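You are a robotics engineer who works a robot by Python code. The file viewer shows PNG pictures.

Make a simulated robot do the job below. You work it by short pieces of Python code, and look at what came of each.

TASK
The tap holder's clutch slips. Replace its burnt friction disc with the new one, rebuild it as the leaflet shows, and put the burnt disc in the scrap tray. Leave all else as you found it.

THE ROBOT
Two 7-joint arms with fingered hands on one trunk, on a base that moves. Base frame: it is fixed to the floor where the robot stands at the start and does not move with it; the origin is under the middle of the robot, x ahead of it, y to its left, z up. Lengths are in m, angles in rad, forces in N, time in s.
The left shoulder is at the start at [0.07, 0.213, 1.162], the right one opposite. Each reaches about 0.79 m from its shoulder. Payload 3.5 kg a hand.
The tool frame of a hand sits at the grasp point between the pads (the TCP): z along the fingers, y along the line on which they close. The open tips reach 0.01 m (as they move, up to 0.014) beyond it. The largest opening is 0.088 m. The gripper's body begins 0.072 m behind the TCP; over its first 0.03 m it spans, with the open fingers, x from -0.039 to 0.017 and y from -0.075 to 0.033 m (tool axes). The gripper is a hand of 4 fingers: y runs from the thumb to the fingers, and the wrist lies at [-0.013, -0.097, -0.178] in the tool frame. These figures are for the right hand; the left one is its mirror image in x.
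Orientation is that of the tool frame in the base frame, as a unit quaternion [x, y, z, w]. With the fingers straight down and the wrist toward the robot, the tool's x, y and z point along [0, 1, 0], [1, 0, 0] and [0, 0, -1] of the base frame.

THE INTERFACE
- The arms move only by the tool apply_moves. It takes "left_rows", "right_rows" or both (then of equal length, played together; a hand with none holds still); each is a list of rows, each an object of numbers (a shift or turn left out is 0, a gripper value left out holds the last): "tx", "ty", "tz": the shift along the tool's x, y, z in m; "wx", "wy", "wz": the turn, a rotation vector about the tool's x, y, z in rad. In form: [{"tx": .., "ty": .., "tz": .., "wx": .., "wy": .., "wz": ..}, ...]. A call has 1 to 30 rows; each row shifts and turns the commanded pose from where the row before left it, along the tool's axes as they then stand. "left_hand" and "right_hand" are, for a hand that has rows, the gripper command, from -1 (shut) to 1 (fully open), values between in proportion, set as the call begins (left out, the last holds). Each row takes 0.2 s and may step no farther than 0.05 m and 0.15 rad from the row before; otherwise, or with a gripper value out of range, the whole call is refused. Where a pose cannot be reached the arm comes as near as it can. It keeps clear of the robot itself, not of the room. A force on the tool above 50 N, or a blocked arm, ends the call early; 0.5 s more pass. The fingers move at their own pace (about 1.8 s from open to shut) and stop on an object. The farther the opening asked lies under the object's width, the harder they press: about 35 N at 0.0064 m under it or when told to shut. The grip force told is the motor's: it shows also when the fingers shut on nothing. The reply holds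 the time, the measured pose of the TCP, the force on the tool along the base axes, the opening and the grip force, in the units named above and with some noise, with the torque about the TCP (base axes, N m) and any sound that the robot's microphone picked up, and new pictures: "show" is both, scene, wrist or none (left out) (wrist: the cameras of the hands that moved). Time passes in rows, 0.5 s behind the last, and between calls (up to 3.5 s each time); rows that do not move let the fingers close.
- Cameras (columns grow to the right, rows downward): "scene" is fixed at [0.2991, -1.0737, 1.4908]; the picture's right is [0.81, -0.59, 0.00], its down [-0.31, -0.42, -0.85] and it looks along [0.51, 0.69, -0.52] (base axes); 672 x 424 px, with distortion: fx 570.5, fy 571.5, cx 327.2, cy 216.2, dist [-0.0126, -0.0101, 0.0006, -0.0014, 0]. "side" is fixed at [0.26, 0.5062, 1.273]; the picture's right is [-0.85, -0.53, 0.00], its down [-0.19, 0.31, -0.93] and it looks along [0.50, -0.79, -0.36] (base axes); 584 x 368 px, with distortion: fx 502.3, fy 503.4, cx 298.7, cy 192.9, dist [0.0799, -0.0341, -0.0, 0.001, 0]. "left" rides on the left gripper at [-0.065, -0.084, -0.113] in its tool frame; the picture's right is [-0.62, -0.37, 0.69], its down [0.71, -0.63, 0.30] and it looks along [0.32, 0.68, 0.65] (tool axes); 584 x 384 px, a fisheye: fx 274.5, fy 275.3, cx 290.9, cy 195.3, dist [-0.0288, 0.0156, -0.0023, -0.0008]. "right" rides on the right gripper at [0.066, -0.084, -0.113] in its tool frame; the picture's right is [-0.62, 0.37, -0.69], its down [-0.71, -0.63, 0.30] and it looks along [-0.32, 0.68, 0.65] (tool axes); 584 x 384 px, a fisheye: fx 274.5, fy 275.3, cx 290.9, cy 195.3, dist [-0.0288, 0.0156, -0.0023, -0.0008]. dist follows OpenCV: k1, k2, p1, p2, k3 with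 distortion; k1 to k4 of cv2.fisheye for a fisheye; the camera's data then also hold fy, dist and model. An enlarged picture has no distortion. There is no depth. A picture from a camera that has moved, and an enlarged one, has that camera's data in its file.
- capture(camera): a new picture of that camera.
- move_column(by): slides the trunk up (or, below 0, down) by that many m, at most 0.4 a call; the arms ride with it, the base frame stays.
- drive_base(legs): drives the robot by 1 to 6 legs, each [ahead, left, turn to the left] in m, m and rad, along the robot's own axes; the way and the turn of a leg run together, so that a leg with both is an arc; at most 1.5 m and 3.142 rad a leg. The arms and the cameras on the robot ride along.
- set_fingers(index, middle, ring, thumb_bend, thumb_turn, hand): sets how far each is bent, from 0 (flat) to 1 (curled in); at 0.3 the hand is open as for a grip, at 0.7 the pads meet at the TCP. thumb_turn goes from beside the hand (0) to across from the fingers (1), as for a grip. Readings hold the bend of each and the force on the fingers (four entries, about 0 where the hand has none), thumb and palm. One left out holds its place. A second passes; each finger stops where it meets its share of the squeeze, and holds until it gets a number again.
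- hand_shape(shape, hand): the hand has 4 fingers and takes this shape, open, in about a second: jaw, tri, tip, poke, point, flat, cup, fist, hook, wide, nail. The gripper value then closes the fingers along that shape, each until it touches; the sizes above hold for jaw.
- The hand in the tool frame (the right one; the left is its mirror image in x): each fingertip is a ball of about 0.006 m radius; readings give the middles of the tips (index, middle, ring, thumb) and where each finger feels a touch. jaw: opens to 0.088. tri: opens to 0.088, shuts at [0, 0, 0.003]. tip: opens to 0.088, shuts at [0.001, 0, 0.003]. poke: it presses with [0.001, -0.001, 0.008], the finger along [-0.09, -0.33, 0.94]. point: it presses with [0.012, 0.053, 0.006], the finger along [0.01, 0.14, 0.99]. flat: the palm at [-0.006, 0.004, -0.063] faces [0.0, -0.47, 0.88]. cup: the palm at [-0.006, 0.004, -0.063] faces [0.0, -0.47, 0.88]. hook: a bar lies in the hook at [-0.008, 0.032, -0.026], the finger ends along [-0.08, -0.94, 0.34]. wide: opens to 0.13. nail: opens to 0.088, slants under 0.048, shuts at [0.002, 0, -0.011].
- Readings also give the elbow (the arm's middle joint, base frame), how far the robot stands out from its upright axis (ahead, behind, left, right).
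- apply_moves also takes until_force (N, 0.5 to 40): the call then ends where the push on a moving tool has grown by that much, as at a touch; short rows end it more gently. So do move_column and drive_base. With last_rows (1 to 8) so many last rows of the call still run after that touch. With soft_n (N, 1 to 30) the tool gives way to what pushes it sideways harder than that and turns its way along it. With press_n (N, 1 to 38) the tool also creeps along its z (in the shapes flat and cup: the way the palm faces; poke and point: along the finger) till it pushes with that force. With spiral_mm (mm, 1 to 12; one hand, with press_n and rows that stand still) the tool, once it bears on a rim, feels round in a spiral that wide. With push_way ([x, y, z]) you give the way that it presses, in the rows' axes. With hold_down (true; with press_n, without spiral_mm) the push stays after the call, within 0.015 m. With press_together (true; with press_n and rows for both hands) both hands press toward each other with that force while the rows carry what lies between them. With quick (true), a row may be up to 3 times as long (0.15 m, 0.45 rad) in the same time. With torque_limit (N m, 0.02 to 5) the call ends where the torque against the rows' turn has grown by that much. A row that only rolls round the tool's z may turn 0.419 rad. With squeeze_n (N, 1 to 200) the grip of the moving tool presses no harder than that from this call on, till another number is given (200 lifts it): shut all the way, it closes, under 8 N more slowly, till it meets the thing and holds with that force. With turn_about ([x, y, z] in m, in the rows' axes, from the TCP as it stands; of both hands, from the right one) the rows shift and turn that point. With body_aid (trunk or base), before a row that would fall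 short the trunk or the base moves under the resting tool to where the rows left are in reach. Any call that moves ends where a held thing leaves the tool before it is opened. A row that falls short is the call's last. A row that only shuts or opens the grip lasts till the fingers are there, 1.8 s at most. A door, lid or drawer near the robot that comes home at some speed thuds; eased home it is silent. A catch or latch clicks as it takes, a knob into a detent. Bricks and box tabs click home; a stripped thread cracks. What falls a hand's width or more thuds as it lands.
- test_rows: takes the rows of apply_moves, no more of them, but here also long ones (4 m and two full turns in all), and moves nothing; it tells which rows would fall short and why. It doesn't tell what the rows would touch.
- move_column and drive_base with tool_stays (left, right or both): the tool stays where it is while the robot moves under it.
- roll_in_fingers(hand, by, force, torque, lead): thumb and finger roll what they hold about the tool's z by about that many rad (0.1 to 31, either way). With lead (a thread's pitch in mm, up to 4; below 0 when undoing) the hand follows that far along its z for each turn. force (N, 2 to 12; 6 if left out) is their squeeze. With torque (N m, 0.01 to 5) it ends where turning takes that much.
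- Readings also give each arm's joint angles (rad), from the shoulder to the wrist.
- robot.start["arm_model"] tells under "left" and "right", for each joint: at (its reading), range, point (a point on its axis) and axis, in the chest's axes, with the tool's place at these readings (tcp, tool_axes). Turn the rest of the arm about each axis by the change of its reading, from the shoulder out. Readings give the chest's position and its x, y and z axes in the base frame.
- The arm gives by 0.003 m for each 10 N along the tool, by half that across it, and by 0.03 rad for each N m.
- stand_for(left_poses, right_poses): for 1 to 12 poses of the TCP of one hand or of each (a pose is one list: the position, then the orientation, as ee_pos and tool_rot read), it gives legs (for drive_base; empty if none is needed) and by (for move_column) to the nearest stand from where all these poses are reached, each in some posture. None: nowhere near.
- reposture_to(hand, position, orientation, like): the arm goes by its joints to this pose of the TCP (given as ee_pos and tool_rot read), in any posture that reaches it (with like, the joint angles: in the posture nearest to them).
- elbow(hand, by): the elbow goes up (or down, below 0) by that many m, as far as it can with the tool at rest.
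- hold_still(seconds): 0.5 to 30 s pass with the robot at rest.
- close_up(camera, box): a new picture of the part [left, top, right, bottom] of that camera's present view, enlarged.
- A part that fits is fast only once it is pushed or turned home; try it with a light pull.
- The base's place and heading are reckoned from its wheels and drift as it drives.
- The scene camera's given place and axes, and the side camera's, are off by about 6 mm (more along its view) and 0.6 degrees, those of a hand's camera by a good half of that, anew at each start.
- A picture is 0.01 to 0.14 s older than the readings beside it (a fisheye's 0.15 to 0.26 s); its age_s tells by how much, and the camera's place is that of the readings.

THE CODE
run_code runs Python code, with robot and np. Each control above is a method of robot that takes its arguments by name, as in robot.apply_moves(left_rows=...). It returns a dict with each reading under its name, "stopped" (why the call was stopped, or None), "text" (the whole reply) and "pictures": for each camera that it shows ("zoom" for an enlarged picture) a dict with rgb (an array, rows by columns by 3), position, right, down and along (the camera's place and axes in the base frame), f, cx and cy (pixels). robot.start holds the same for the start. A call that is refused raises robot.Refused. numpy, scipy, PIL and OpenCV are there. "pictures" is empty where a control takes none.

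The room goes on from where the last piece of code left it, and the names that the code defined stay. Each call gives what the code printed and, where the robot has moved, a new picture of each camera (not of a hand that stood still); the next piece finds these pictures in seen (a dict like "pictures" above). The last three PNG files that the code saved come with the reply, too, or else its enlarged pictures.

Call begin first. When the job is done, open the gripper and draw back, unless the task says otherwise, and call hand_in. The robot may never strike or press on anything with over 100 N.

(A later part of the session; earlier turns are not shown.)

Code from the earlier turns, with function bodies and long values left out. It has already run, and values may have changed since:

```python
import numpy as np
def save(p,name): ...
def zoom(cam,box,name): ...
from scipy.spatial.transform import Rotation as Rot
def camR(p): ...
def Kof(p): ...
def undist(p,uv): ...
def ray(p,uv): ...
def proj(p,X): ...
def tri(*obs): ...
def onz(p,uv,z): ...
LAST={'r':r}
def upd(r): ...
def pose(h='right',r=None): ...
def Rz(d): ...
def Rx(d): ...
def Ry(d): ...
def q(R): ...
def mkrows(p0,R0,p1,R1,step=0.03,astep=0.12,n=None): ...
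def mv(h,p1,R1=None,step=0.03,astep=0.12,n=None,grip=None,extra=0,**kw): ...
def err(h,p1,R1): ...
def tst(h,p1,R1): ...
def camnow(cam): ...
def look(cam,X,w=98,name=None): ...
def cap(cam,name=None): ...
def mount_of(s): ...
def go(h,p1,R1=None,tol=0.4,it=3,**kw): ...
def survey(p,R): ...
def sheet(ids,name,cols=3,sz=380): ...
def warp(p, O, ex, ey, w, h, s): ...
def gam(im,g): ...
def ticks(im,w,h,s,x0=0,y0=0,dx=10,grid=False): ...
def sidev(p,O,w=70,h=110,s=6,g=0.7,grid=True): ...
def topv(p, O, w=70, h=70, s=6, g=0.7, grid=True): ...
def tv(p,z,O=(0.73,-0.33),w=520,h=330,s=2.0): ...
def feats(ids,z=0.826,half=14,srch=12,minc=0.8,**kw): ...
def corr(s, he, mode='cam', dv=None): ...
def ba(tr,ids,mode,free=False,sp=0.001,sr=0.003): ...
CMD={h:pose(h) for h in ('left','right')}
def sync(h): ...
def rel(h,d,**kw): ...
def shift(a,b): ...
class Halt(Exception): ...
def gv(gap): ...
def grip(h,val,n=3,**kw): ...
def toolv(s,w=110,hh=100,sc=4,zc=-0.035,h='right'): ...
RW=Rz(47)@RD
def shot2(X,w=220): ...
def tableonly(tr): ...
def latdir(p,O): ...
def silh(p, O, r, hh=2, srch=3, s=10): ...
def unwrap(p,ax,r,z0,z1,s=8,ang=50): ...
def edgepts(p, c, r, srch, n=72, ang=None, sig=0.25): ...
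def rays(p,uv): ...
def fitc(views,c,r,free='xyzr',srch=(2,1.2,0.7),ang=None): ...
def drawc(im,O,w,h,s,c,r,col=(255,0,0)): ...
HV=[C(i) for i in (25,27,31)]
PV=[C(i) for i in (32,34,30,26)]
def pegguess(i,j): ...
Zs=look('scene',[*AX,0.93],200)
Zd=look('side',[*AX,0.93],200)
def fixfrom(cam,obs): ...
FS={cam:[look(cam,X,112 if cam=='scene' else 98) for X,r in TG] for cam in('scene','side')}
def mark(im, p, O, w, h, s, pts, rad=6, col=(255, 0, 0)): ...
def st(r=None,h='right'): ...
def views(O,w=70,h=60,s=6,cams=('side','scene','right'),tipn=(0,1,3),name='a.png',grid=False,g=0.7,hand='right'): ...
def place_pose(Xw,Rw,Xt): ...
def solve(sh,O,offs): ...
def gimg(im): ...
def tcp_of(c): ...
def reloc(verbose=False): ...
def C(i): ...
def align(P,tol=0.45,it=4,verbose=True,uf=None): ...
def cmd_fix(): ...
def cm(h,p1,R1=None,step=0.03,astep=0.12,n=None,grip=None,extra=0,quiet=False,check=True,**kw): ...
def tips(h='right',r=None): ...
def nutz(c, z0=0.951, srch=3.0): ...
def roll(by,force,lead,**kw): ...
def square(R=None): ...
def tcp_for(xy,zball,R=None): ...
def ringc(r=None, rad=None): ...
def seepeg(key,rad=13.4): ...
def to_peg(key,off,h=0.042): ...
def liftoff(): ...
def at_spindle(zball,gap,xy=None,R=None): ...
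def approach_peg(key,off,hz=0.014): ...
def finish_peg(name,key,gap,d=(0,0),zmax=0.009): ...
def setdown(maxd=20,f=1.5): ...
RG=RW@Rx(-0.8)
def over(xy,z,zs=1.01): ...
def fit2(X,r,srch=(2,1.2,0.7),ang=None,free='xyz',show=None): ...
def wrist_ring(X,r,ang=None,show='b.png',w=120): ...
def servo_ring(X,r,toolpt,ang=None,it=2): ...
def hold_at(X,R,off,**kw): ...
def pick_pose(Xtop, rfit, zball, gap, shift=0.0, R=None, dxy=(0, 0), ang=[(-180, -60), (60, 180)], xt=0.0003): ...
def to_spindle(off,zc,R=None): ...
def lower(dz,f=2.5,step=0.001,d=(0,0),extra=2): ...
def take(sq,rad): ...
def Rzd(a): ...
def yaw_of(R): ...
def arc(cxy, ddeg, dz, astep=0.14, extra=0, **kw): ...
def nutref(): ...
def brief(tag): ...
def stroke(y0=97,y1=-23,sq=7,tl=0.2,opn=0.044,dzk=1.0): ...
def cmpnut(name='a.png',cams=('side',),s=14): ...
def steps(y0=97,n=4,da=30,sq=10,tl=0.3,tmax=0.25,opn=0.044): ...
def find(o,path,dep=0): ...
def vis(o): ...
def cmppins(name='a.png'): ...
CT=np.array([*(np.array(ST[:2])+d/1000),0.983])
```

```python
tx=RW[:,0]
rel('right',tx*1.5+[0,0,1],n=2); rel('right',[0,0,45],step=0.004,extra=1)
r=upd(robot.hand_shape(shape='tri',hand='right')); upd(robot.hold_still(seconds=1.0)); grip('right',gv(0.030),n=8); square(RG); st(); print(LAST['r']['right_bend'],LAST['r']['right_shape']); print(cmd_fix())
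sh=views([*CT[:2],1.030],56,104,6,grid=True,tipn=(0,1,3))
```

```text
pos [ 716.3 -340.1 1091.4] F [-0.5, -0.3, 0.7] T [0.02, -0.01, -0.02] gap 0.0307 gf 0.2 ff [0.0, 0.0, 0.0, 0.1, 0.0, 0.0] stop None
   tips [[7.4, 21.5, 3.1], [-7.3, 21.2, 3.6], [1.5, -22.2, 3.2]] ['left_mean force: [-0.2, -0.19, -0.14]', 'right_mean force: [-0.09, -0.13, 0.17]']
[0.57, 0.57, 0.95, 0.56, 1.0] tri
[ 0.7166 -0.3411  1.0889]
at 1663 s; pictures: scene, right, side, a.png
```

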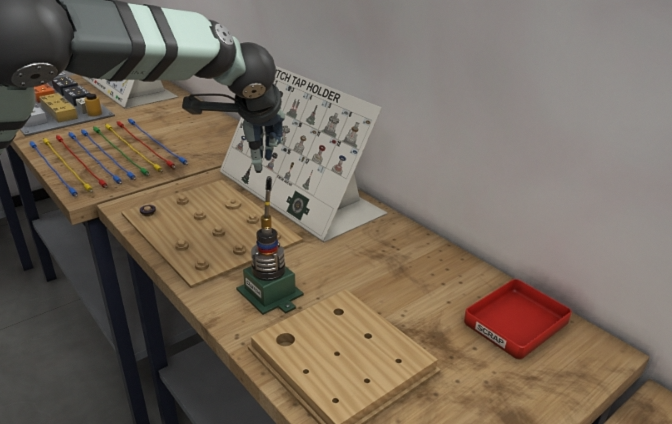

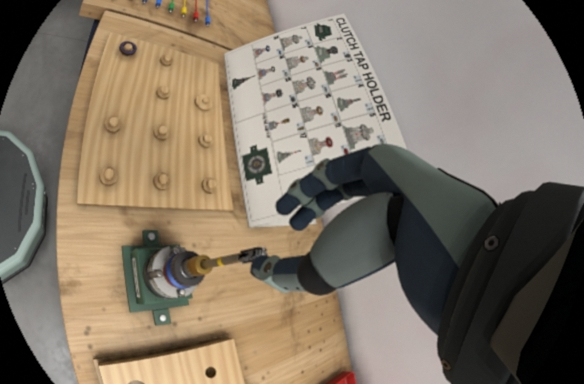

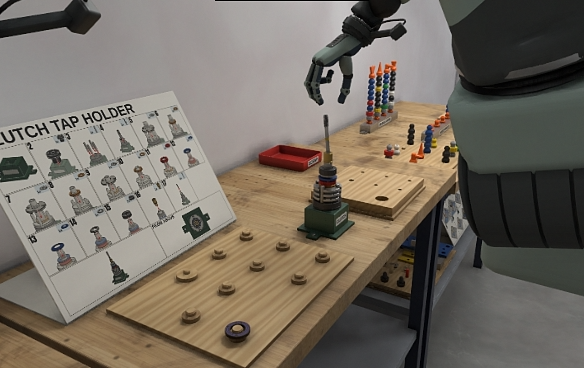

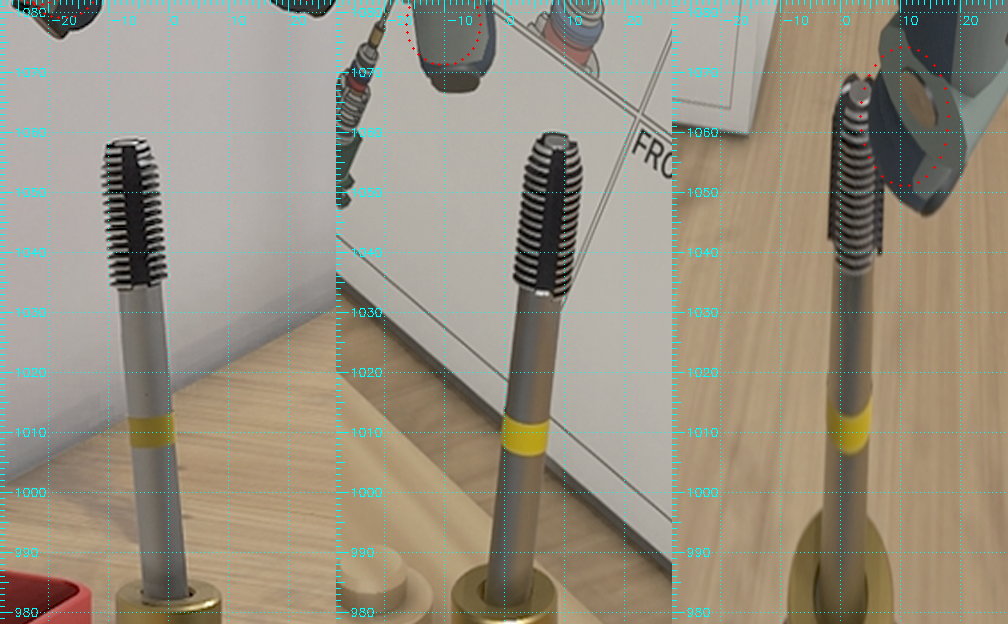

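```python
d=solve(sh,[*CT[:2],1.030],[-5.6,7.5,None]); TX=CT[:2]+d/1000; print(TX)
P=tcp_for(TX+RG[:2,1]*0.001,1.0435)
cm('right',[P[0],P[1],1.075],step=0.005,extra=3); align([P[0],P[1],1.075],tol=0.5)
rel('right',[0,0,(P[2]-1.075)*1000],step=0.003,until_force=2,extra=3); reloc(True); st()
sh=views([*TX,1.040],50,50,8,grid=True,tipn=(0,1,3))
```

```text
offset [ 7.49 -2.02] res [ 0. -0.]
[ 0.7262 -0.3448]
aligned [ 726.9 -343.7 1074.7] err [-0.  -0.3  0.3] n 106 it 4
reloc n 131 inl 102 p [ 727.1 -343.3 1047. ] reading [ 726.9 -341.5 1046.9] rot vs cmd [ 0.19 -0.02 -0.11]
pos [ 726.9 -341.5 1046.9] F [-0.9, 0.3, 0.2] T [0.01, 0.02, -0.04] gap 0.0307 gf 0.1 ff [0.0, 0.0, 0.0, 0.0, 0.0, 0.0] stop None
   tips [[7.4, 21.5, 3.1], [-7.3, 21.2, 3.6], [1.5, -22.2, 3.2]] ['left_mean force: [0.05, -0.18, -0.19]', 'right_mean force: [-0.29, -0.3, -0.09]']
at 1671 s; pictures: scene, right, side, a.png
```

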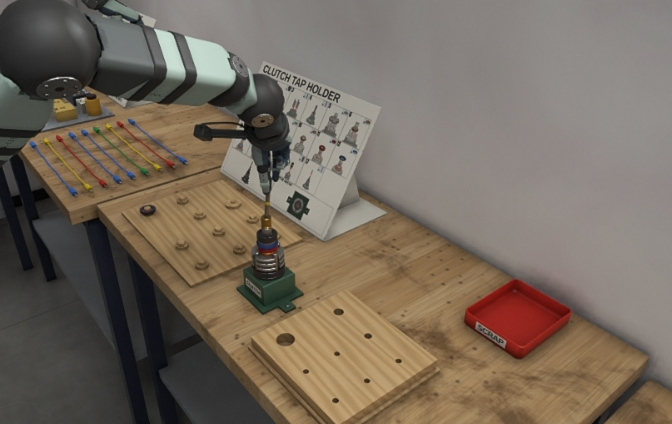

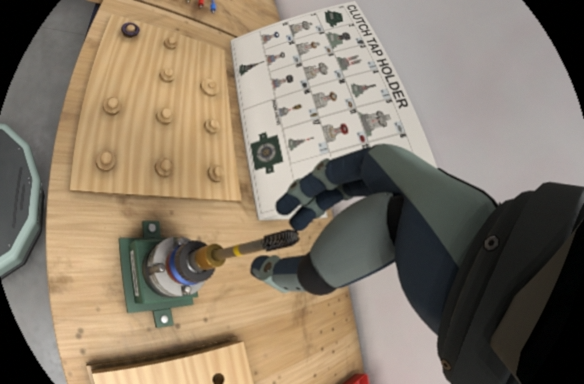

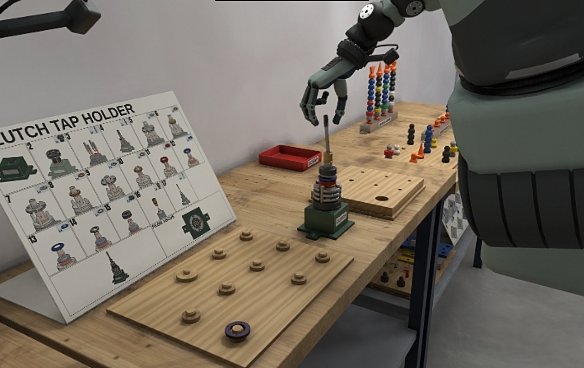

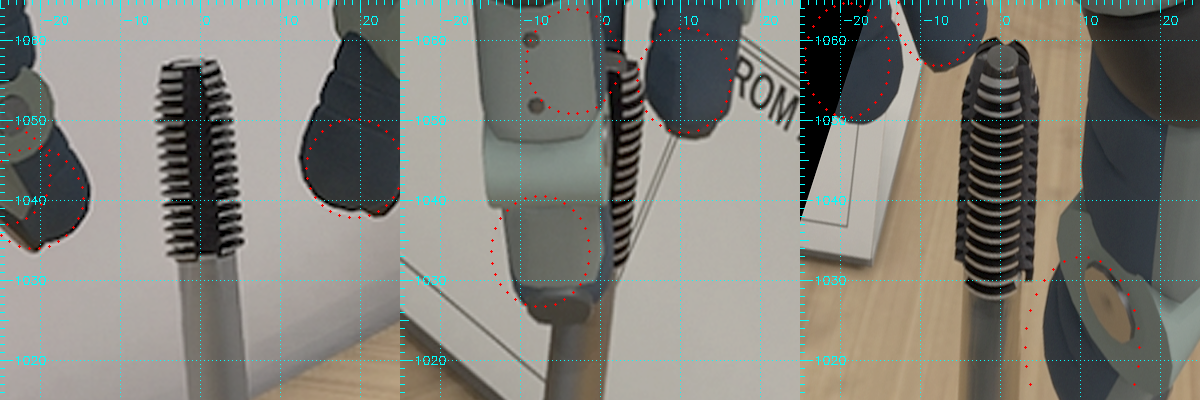

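```python
r=grip('right',-1,n=8,squeeze_n=4); st()
r=upd(robot.hold_still(seconds=0.6)); st(); reloc(True)
sh=views([*CT[:2],1.020],56,104,6,grid=True,tipn=(0,1,3))
```

```text
pos [ 726.8 -341.6 1046.9] F [-0.4, -0.1, 0.6] T [0.0, 0.02, 0.0] gap 0.0002 gf 3.9 ff [2.8, 2.8, 0.1, 0.0, 4.8, 0.1] stop None
   tips [[6.7, 6.0, 3.5], [-8.9, 5.6, 4.2], [-0.2, -7.7, 3.1]] ['left_mean force: [-0.06, 0.1, 0.05]', 'right_mean force: [-0.04, -0.21, 0.22]', 'right_touch: [[0.0039, 0.0035, 0.0024], [-0.0044, 0.0046, 0.0021], -, [-0.0004, -0.0023, 0.0026]]']
pos [ 726.8 -341.6 1046.9] F [-0.3, -1.2, -0.1] T [0.01, 0.0, 0.0] gap 0.0001 gf 4.3 ff [2.8, 3.0, 0.0, 0.1, 4.8, 0.1] stop None
   tips [[6.7, 6.0, 3.5], [-8.9, 5.6, 4.2], [-0.2, -7.7, 3.1]] ['left_mean force: [-0.36, 0.04, 0.06]', 'right_mean force: [-0.26, -0.16, -0.09]', 'right_touch: [[0.004, 0.0044, 0.0034], [-0.0041, 0.0035, 0.0031], -, [-0.0006, -0.0032, 0.0036]]']
reloc n 130 inl 104 p [ 727.1 -343.4 1047.1] reading [ 726.8 -341.6 1046.9] rot vs cmd [ 0.17 -0.01 -0.11]
at 1675 s; pictures: scene, right, side, a.png
```

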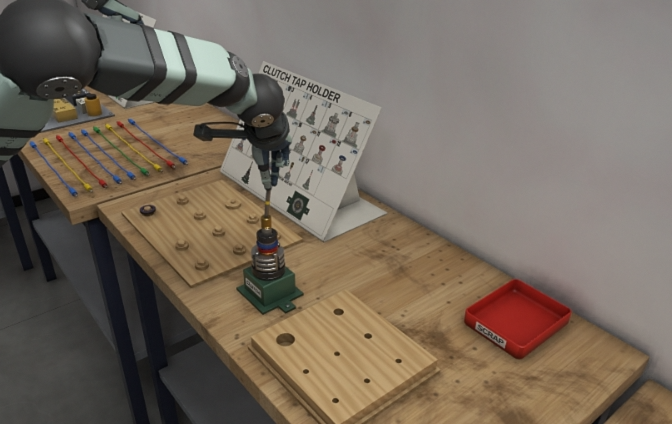

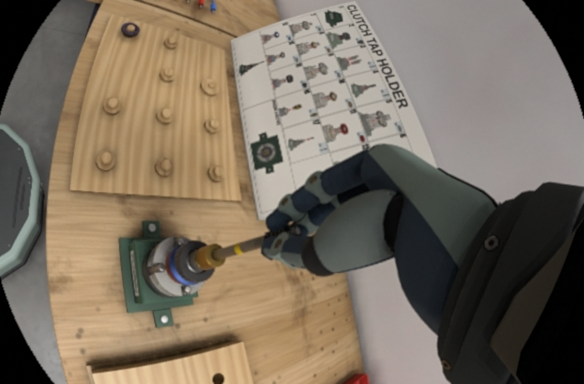

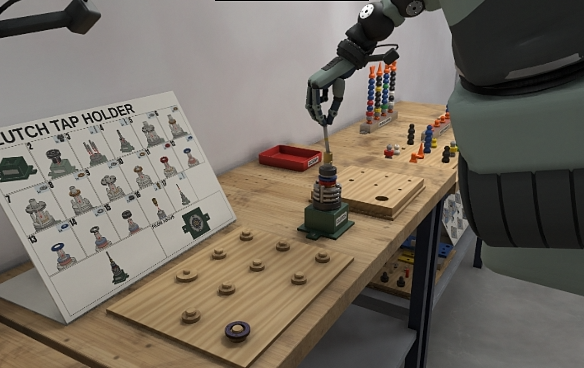

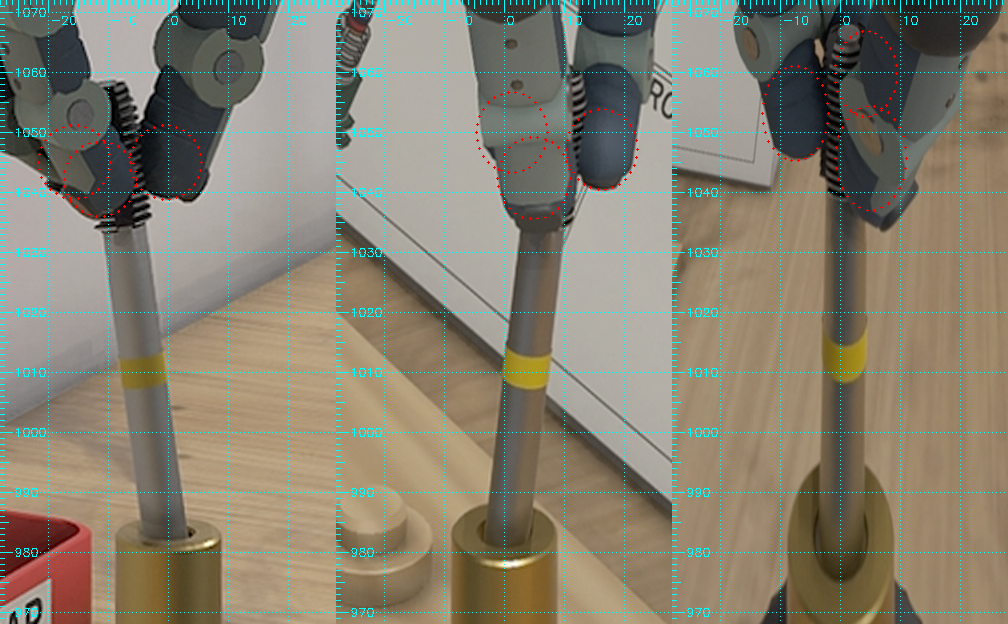

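```python
d=solve(sh,[*CT[:2],1.020],[-7.2,6.5,0.9])   # at z = 1035
L=1035-981.0; tilt=np.array([d[0],d[1],L]); tilt/=np.linalg.norm(tilt)
ax=np.cross(tilt,[0,0,1]); Q=Rot.from_rotvec(ax/np.linalg.norm(ax)*np.arcsin(np.linalg.norm(ax))).as_matrix(); print(np.degrees(np.arcsin(np.linalg.norm(ax))))
p0=cmd_fix(); R0=CMD['right'][1]; piv=np.array([*CT[:2],0.981])
cm('right',piv+Q@(p0-piv),Q@R0,n=10,extra=3); reloc(True); st()
sh=views([*CT[:2],1.020],56,104,6,grid=True,tipn=(0,1,3))
```

```text
offset [7.85 0.82] res [-0.08 -0.1   0.09]
8.31535681762845
reloc n 113 inl 91 p [ 717.8 -344.8 1047.7] reading [ 717.2 -342.7 1049.1] rot vs cmd [ 0.09  0.17 -0.11]
pos [ 717.2 -342.7 1049.1] F [0.2, -0.5, 0.6] T [0.0, 0.02, 0.02] gap 0.0003 gf 4.0 ff [2.0, 2.9, 0.0, 0.1, 4.3, 0.0] stop None
   tips [[7.6, 6.4, 3.4], [-7.5, 6.2, 2.1], [-0.2, -7.7, 3.1]] ['left_mean force: [-0.18, 0.32, -0.14]', 'right_mean force: [-0.19, -0.09, 0.43]', 'right_touch: [[0.0042, 0.0043, 0.003], [-0.0043, 0.0033, 0.0031], -, [-0.0001, -0.0023, 0.0027]]']
at 1677 s; pictures: scene, right, side, a.png
```

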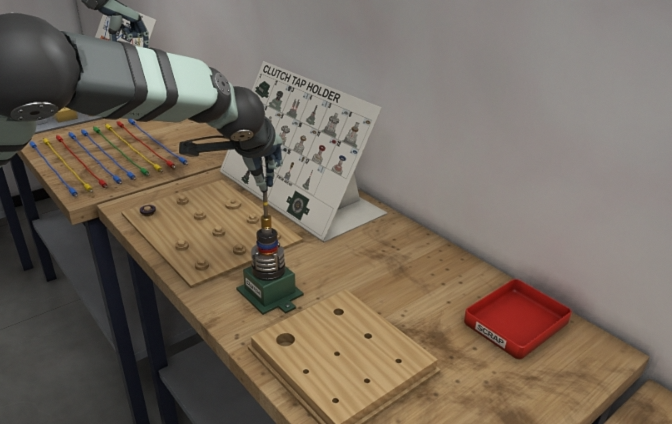

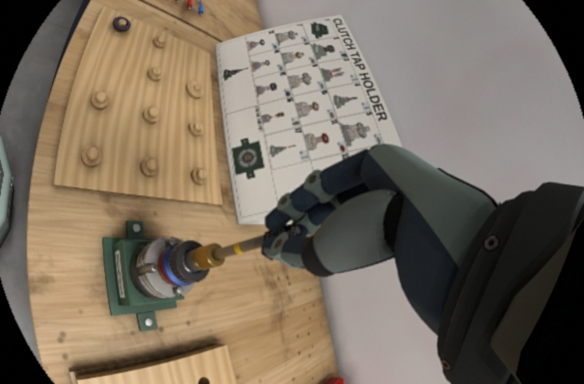

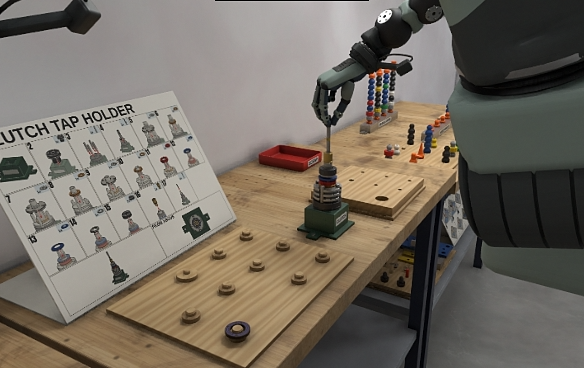

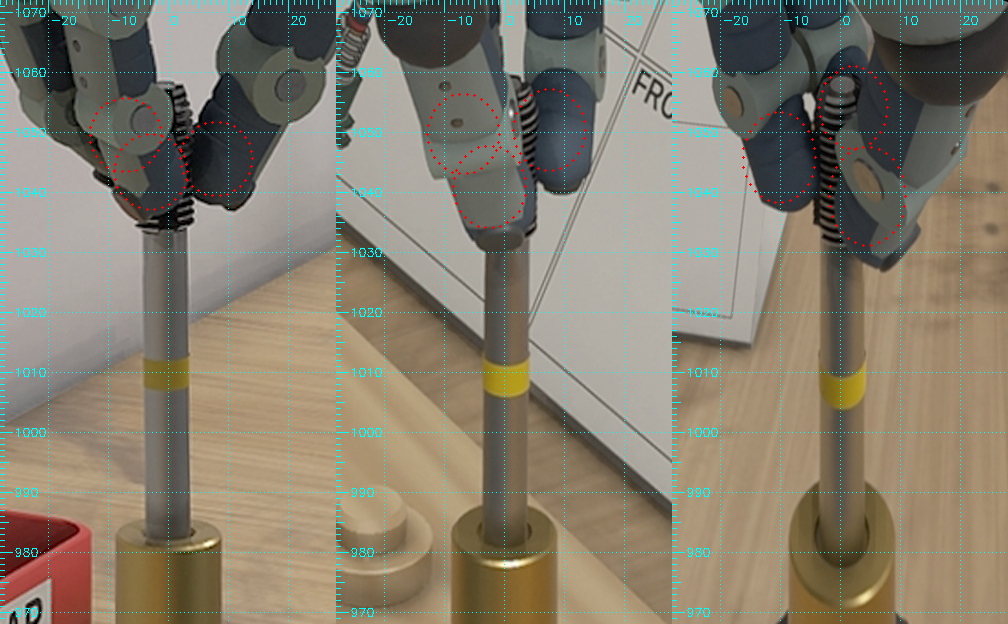

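```python
rel('right',[-0.4,0,0],n=1)
for k in range(7):
    r=rel('right',[0,0,-2],step=0.0005,until_force=3,quiet=True,extra=3); f=r.get('right_mean force',r['right_ft_force'])
    print(k,(pose()[0]*1000).round(1),f,r['right_finger forces'],r.get('right_touch'),r['stopped'])
    if r['stopped'] or f[2]>2.0: break
reloc(True)
sh=views([*CT[:2],1.015],56,94,6,grid=True,tipn=(0,1,3))
```

```text
0 [ 716.9 -343.1 1047.5] [-0.3, 0.47, 2.59] [2.4, 3.2, 0.0, 0.0, 4.7, 0.1] [[0.0046, 0.0043, 0.003], [-0.0043, 0.004, 0.0031], None, [-0.0002, -0.0024, 0.0032]] None
reloc n 114 inl 84 p [ 717.8 -343.4 1046.7] reading [ 716.9 -343.1 1047.5] rot vs cmd [ 0.01  0.13 -0.08]
at 1679 s; pictures: scene, side, a.png
```

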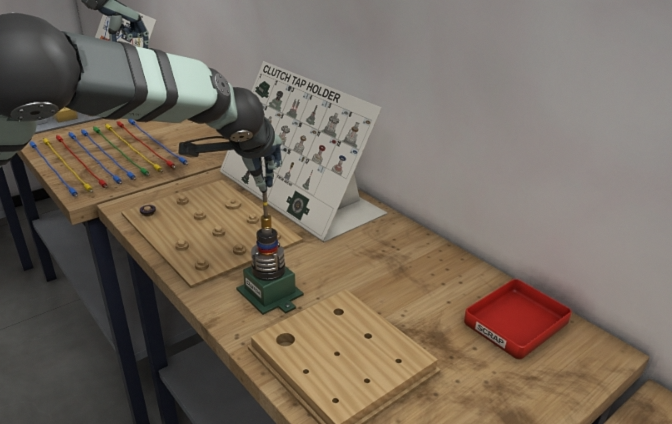

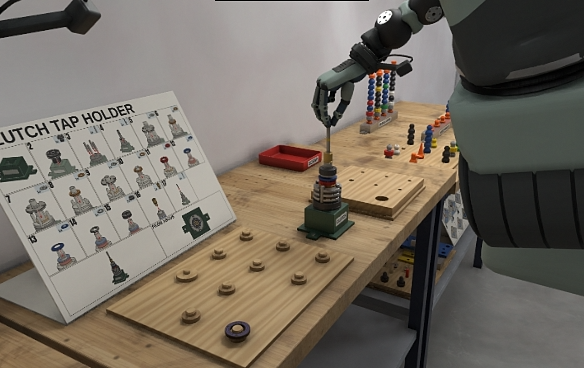

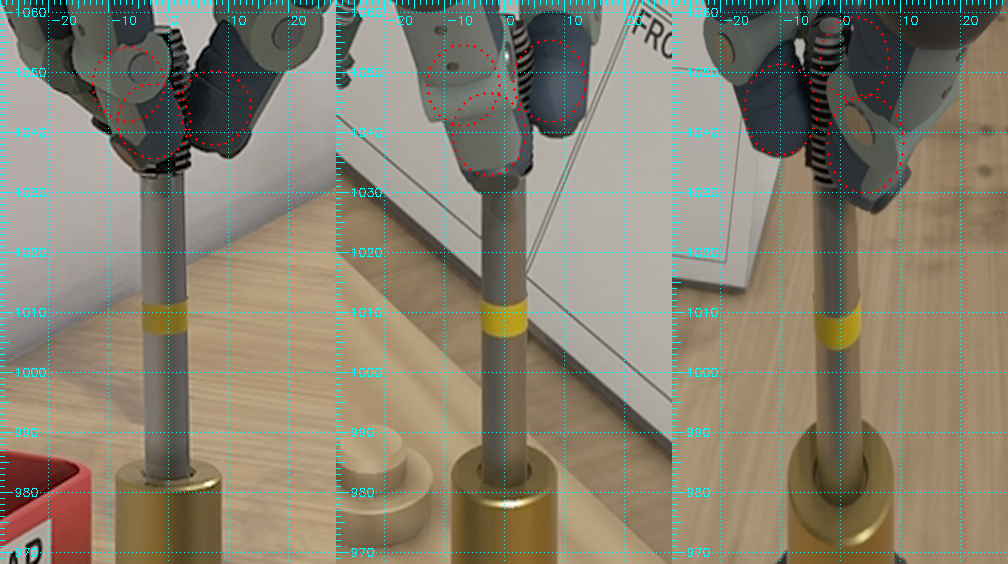

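```python
O2=np.array([*CT[:2],1.005]); ims=[]
def vis2(o,O,m=20):
    d=O-o['position']; z=d@o['along']; u=o['cx']+o['f']*(d@o['right'])/z; v=o['cy']+o['f']*(d@o['down'])/z
    return z>0 and m<u<o['rgb'].shape[1]-m and m<v<o['rgb'].shape[0]-m
L_=[s for s in FS['side']+FS['scene']+[Zs,Zd]+list(HV)+list(PV) if vis2(s,O2)]
print([(s['cam'],s['id']) for s in L_])
for s in L_[:6]: ims.append(sidev(C(s),O2,36,100,6,g=0.7,grid=True))
sheet(ims,'a.png',sz=None,cols=6)
```

```text
[('side', 48), ('scene', 39), ('scene', 46), ('scene', 37), ('side', 38), ('right', 31), ('right', 30), ('right', 26)]
at 1679 s; pictures: a.png
```

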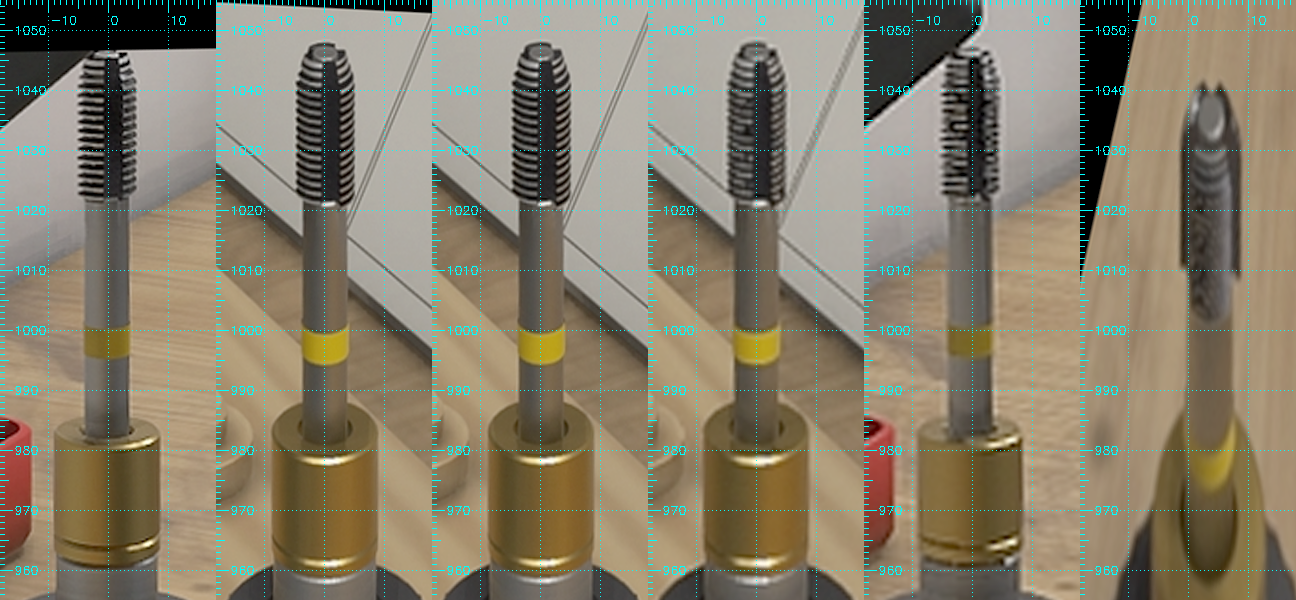

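```python
def rd(tag):
    r=LAST['r']; print(tag,(pose()[0]*1000).round(1),r.get('right_mean force',r['right_ft_force']),r['right_ft_torque'],r['right_finger forces'],r['stopped'])
    return r.get('right_mean force',r['right_ft_force'])[2]
c0=CMD['right'][0].copy()
rel('right',[0.3,-0.6,0],n=1,extra=3); f=rd('upright'); c0=CMD['right'][0].copy()
for a in (0,90,180,270):
    cm('right',c0+np.array([np.cos(np.radians(a)),np.sin(np.radians(a)),0])*0.0015,n=2,extra=3); f=rd(a)
    if f<0.8: break
cm('right',c0,n=2,extra=3); f=rd('mid')
if f>0.8:
    for da in(12,-24,12):
        arc(CT[:2],da,0,astep=0.06,extra=3); f=rd(('tw',da))
        if f<0.8: break
sh=views([*CT[:2],1.015],56,94,6,grid=True,tipn=(0,1,3))
```

```text
upright [ 718.3 -342.9 1046.7] [-0.27, -0.25, 2.27] [-0.01, -0.03, -0.04] [2.5, 3.0, 0.0, 0.1, 4.7, 0.0] None
0 [ 718.4 -343.4 1047.5] [-0.37, 0.09, 3.01] [0.01, 0.0, 0.01] [2.6, 3.2, 0.0, 0.0, 5.0, 0.0] None
90 [ 717.2 -342.1 1047.1] [0.08, -0.39, 1.84] [0.01, 0.01, 0.01] [2.8, 3.0, 0.0, 0.0, 4.8, 0.0] None
180 [ 716.  -343.9 1048.1] [0.03, -0.15, 1.69] [0.01, -0.01, -0.03] [2.7, 3.1, 0.0, 0.0, 4.5, 0.0] None
270 [ 716.8 -345.7 1046.1] [-0.02, 0.12, 2.13] [0.04, -0.01, 0.0] [2.9, 3.1, 0.1, 0.0, 4.7, 0.1] None
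mid [ 716.9 -343.4 1045.7] [0.07, -0.18, 2.08] [-0.04, -0.01, -0.02] [2.8, 3.0, 0.0, 0.1, 4.7, 0.1] None
('tw', 12) [ 717.1 -343.8 1045.3] [0.06, -0.04, 1.43] [0.02, 0.01, -0.02] [2.9, 3.2, 0.0, 0.1, 4.5, 0.1] None
('tw', -24) [ 717.1 -342.9 1045.2] [0.18, -0.2, 0.38] [-0.02, 0.02, 0.02] [3.0, 2.9, 0.0, 0.0, 4.0, 0.0] None
at 1689 s; pictures: scene, right, side, a.png
```

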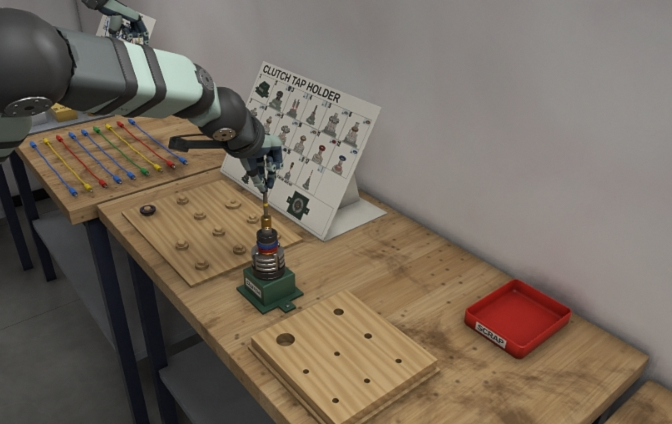

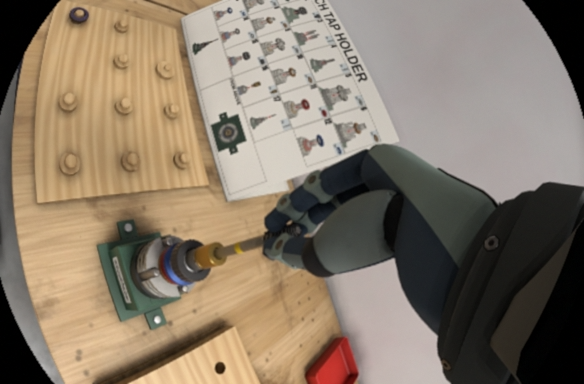

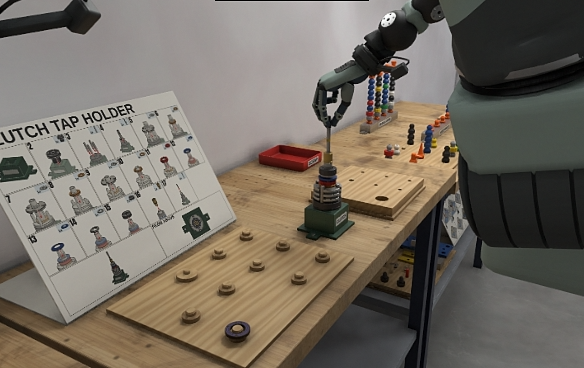

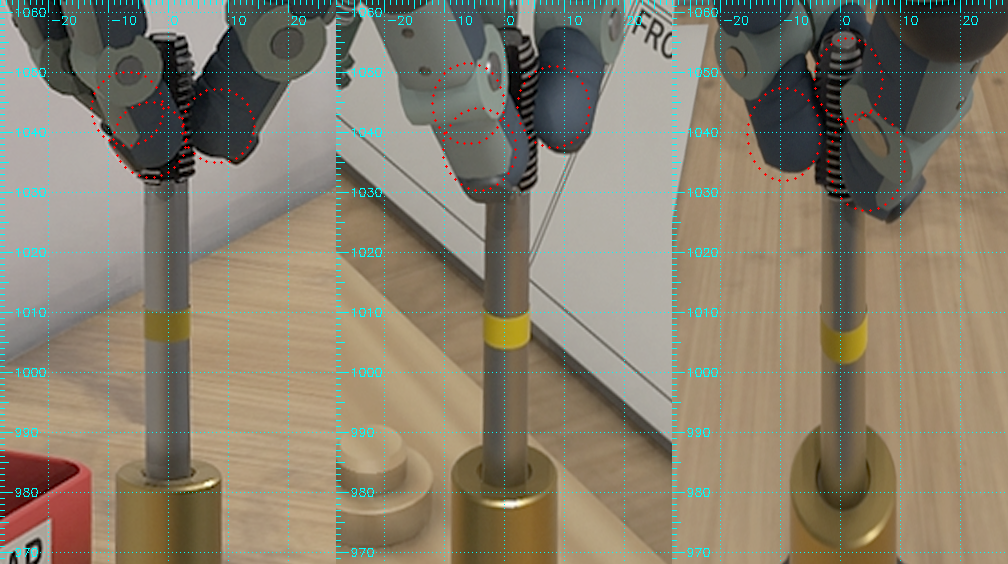

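```python
sg=1; f=0.4
for k in range(6):
    dz=1.5 if f<2 else (0.8 if f<3.5 else 0)
    r=arc(CT[:2],24*sg,dz,astep=0.06,extra=3); sg=-sg; f=rd((k,dz)); print(r.get('right_touch'))
    if r['stopped'] or f>5.5: break
sh=views([*CT[:2],1.015],56,94,6,grid=True,tipn=(0,1,3))
```

```text
(0, 1.5) [ 717.9 -344.3 1045. ] [-0.07, -0.14, 1.22] [0.02, 0.0, 0.0] [2.9, 3.2, 0.0, 0.0, 4.4, 0.1] None
[[0.0048, 0.004, 0.0022], [-0.0041, 0.0038, 0.0032], None, [-0.0001, -0.0028, 0.0025]]
(1, 1.5) [ 716.6 -344.4 1044. ] [0.26, -0.02, 1.43] [-0.02, 0.0, 0.01] [3.1, 3.4, 0.1, 0.1, 4.2, 0.0] None
[[0.0048, 0.0032, 0.0026], [-0.0038, 0.0034, 0.0031], None, [-0.0002, -0.0029, 0.0033]]
(2, 1.5) [ 718.4 -344.3 1041.4] [-0.18, 0.16, 1.55] [0.02, 0.05, -0.02] [3.2, 3.5, 0.1, 0.0, 4.5, 0.0] None
[[0.0048, 0.004, 0.003], [-0.0045, 0.0034, 0.0028], None, [-0.0007, -0.0036, 0.0038]]
(3, 1.5) [ 717.4 -343.5 1043. ] [-0.4, -0.32, 2.06] [0.03, 0.02, 0.0] [4.0, 4.3, 0.1, 0.1, 4.5, 0.0] None
[[0.0044, 0.0041, 0.0031], [-0.0033, 0.0042, 0.0033], None, [0.0002, -0.0022, 0.0026]]
(4, 0.8) [ 717.3 -343.8 1042.4] [-0.29, -0.13, 2.05] [-0.03, 0.05, 0.0] [3.7, 3.6, 0.1, 0.0, 4.4, 0.1] None
[[0.0035, 0.0054, 0.0036], [-0.0038, 0.0043, 0.0019], None, [0.0003, -0.0019, 0.0033]]
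(5, 0.8) [ 716.5 -343.2 1041.4] [0.17, 0.07, 2.38] [0.02, -0.03, 0.03] [4.3, 3.6, 0.1, 0.0, 4.3, 0.0] None
[[0.0043, 0.0044, 0.0047], [-0.004, 0.0046, 0.0019], None, [0.0002, -0.002, 0.003]]
at 1702 s; pictures: scene, right, side, a.png
```

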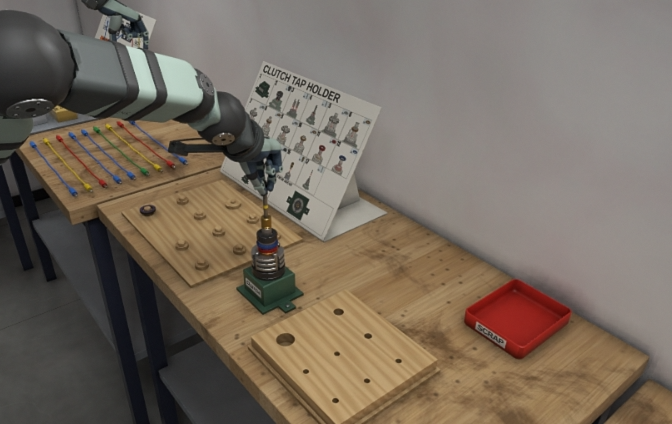

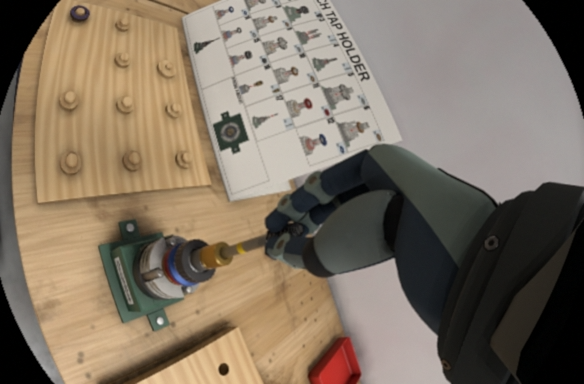

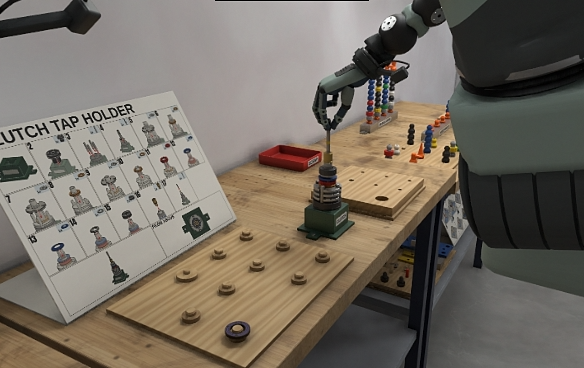

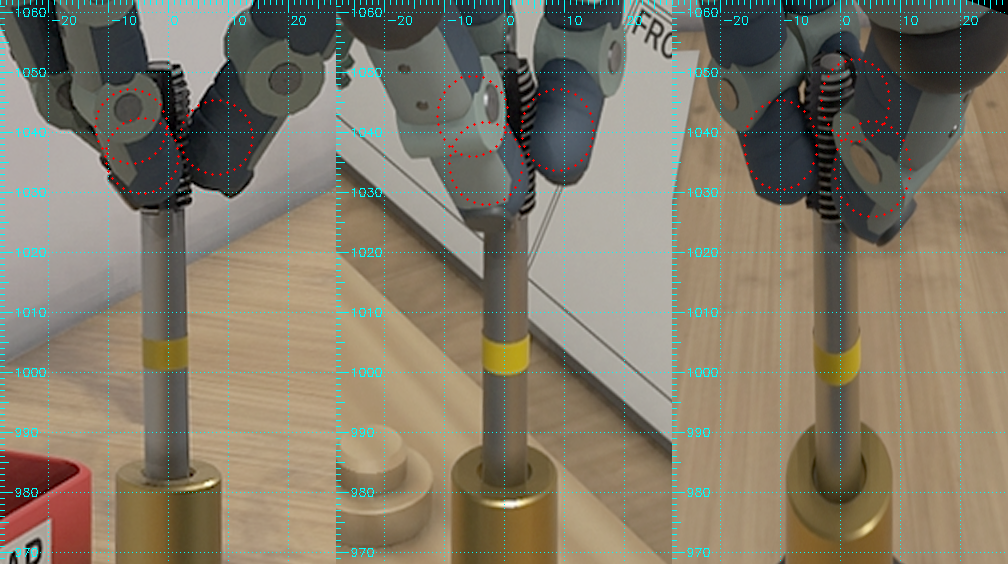

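```python
rel('right',[-0.3,-0.5,0],n=1)
snap=False
for k in range(8):
    dz=1.5 if f<3 else (0.8 if f<4.5 else 0)
    r=arc(CT[:2],24*sg,dz,astep=0.06,extra=3); sg=-sg; f=rd((k,dz))
    if 'heard' in r['text']: snap=True; break
    if r['stopped'] or f>5.5: break
print(r.get('right_touch'))
sh=views([*CT[:2],1.015],56,94,6,grid=True,tipn=(0,1,3))
```

```text
(0, 1.5) [ 716.1 -343.4 1039.7] [-0.77, -0.51, 4.23] [0.04, -0.01, -0.03] [3.6, 4.0, 0.1, 0.0, 4.9, 0.0] None
(1, 0.8) [ 715.9 -343.6 1038.4] [0.07, -0.04, 4.11] [0.0, 0.03, 0.0] [4.3, 4.2, 0.0, 0.0, 4.7, 0.0] None
(2, 0.8) [ 717.2 -343.6 1038.6] [-0.34, -0.3, 3.98] [0.0, 0.02, -0.01] [3.8, 4.8, 0.1, 0.0, 4.9, 0.0] None
(3, 0.8) [ 715.9 -341.8 1038.1] [-0.39, -0.46, 4.55] [-0.01, -0.01, 0.05] [4.7, 4.3, 0.1, 0.0, 4.8, 0.0] None
(4, 0) [ 717.7 -344.1 1037.7] [-0.46, -0.26, 4.1] [0.01, 0.01, -0.03] [4.1, 5.0, 0.1, 0.0, 4.8, 0.0] None
(5, 0.8) [ 716.4 -342.5 1036.2] [-0.54, 0.03, 4.44] [0.02, 0.01, 0.01] [5.2, 4.5, 0.0, 0.1, 4.7, 0.0] None
(6, 0.8) [ 718.1 -343.3 1037.4] [-0.61, -1.03, 5.83] [-0.01, 0.02, 0.01] [4.5, 5.2, 0.1, 0.0, 5.1, 0.0] None
[[0.004, 0.0054, 0.0035], [-0.0046, 0.0056, 0.0016], None, [-0.0016, -0.0012, 0.0028]]
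at 1717 s; pictures: scene, right, side, a.png
```

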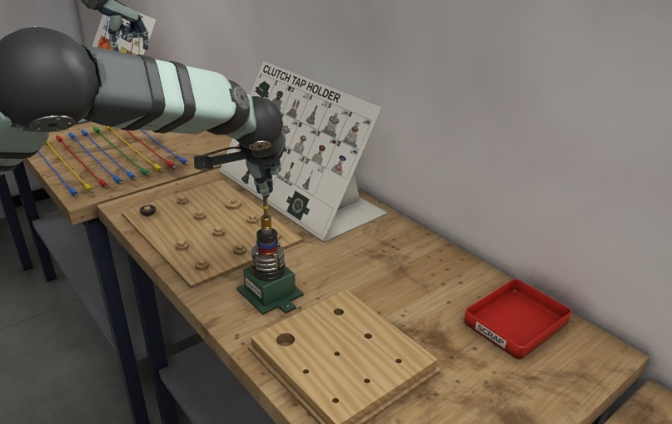

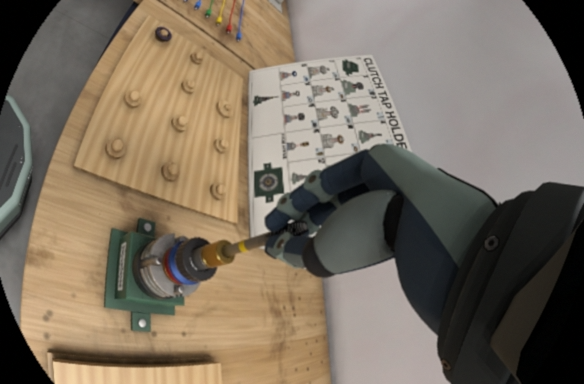

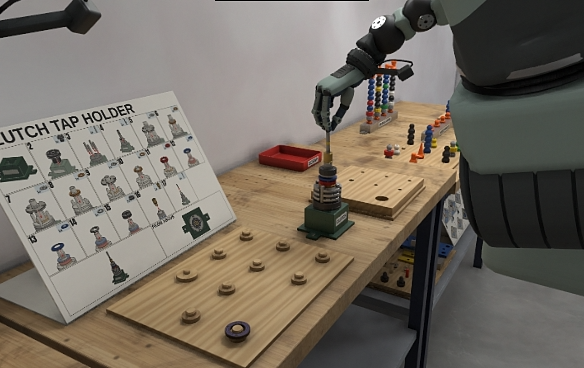

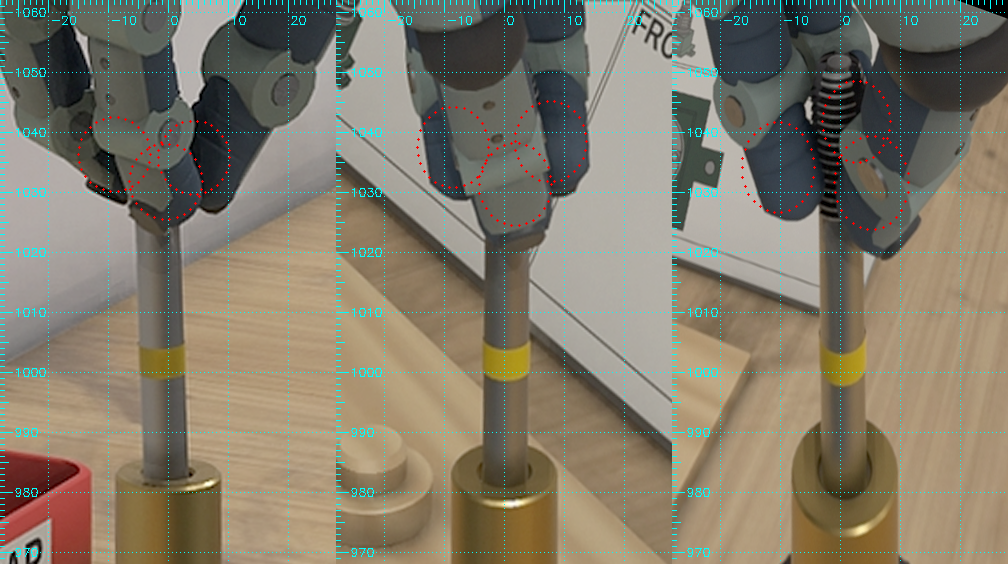

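```python
rel('right',[0,0,3],step=0.001,extra=1); rd('eased')
grip('right',gv(0.034),n=5); st()
rel('right',[0,0,30],step=0.003,until_force=3); rel('right',[0,0,45],step=0.01,extra=1)
cm('right',CMD['right'][0],RG,extra=3); print(cmd_fix())
sh=views([*CT[:2],1.015],40,94,7,grid=True,tipn=(0,1,3))
```

```text
eased [ 717.5 -343.9 1038. ] [0.4, 0.2, 0.8] [-0.03, 0.02, -0.03] [4.5, 4.6, 0.1, 0.1, 4.3, 0.0] None
pos [ 718.  -343.7 1038.1] F [-0.1, -0.3, -0.9] T [0.02, 0.02, 0.06] gap 0.0331 gf 0.0 ff [0.0, 0.1, 0.0, 0.0, 0.0, 0.0] stop None
   tips [[6.9, 23.4, 2.3], [-7.7, 23.3, 2.8], [-0.3, -24.6, 4.0]] ['left_mean force: [-0.03, -0.02, 0.0]', 'right_mean force: [-0.35, 0.02, 0.03]']
[ 0.7193 -0.3457  1.1113]
at 1725 s; pictures: scene, right, side, a.png
```

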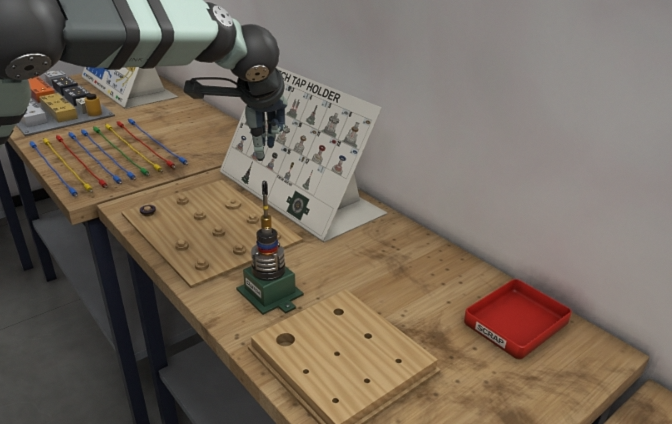

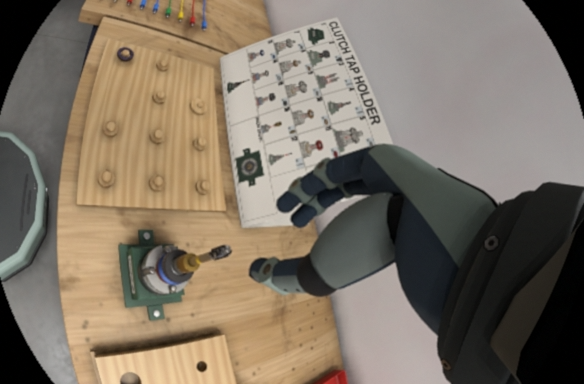

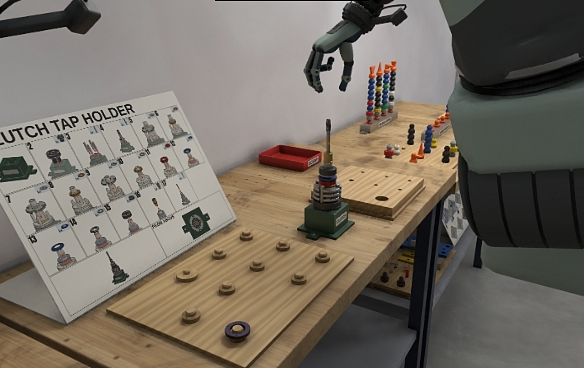

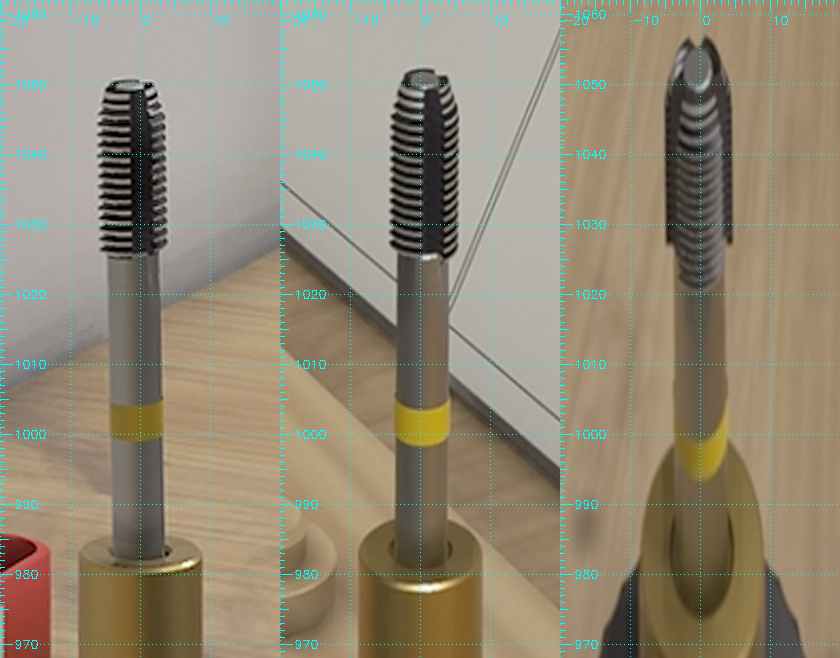

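```python
TT=np.array([CT[0]+0.0012,CT[1]+0.0008,1.0502])
rel('right',[0,0,20],step=0.01)
r=upd(robot.hand_shape(shape='flat',hand='right')); r=upd(robot.hold_still(seconds=1.5)); print(r['right_bend'],r['right_fingertips'])
RP=RW@Rot.from_euler('x',-28.1,degrees=True).as_matrix(); PALM=np.array([-0.006,0.004,-0.063])
print(RP@np.array([0,-0.47,0.88]), [(RP@(np.array(t)-PALM)*1000).round() for t in r['right_fingertips']])
Pp=TT+[0,0,0.07]-RP@PALM
cm('right',Pp,RP,step=0.012,astep=0.06,extra=2)
rel('right',[0,0,-50],step=0.006,until_force=2.5,extra=3); st(); print(LAST['r']['right_elbow'])
sh=views([*TT[:2],1.060],130,80,3.6,grid=True,tipn=(0,1,2,3))
```

```text
[0.01, 0.0, 0.0, 0.7, 0.0] [[0.0098, 0.0804, -0.0209], [-0.0083, 0.0892, -0.017], [-0.0272, 0.0825, -0.0197], [0.0351, 0.0467, -0.0393]]
[-0.0001 -0.0001 -0.9976] [array([48., 75., -1.]), array([68., 69., -0.]), array([77., 51., -1.]), array([ 3., 64., -1.])]
pos [ 733.  -319.4 1014.8] F [-1.0, -0.4, 0.7] T [0.01, 0.02, -0.03] gap 0.0806 gf 0.1 ff [0.1, 0.1, 0.0, 0.0, 0.0, 0.1] stop None
   tips [[9.8, 80.4, -20.9], [-8.3, 89.2, -17.0], [35.1, 46.7, -39.3]] ['left_mean force: [-0.19, -0.19, -0.22]', 'right_mean force: [0.17, 0.23, -0.3]']
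[0.38, -0.5571, 1.2528]
at 1734 s; pictures: scene, right, side, a.png
```

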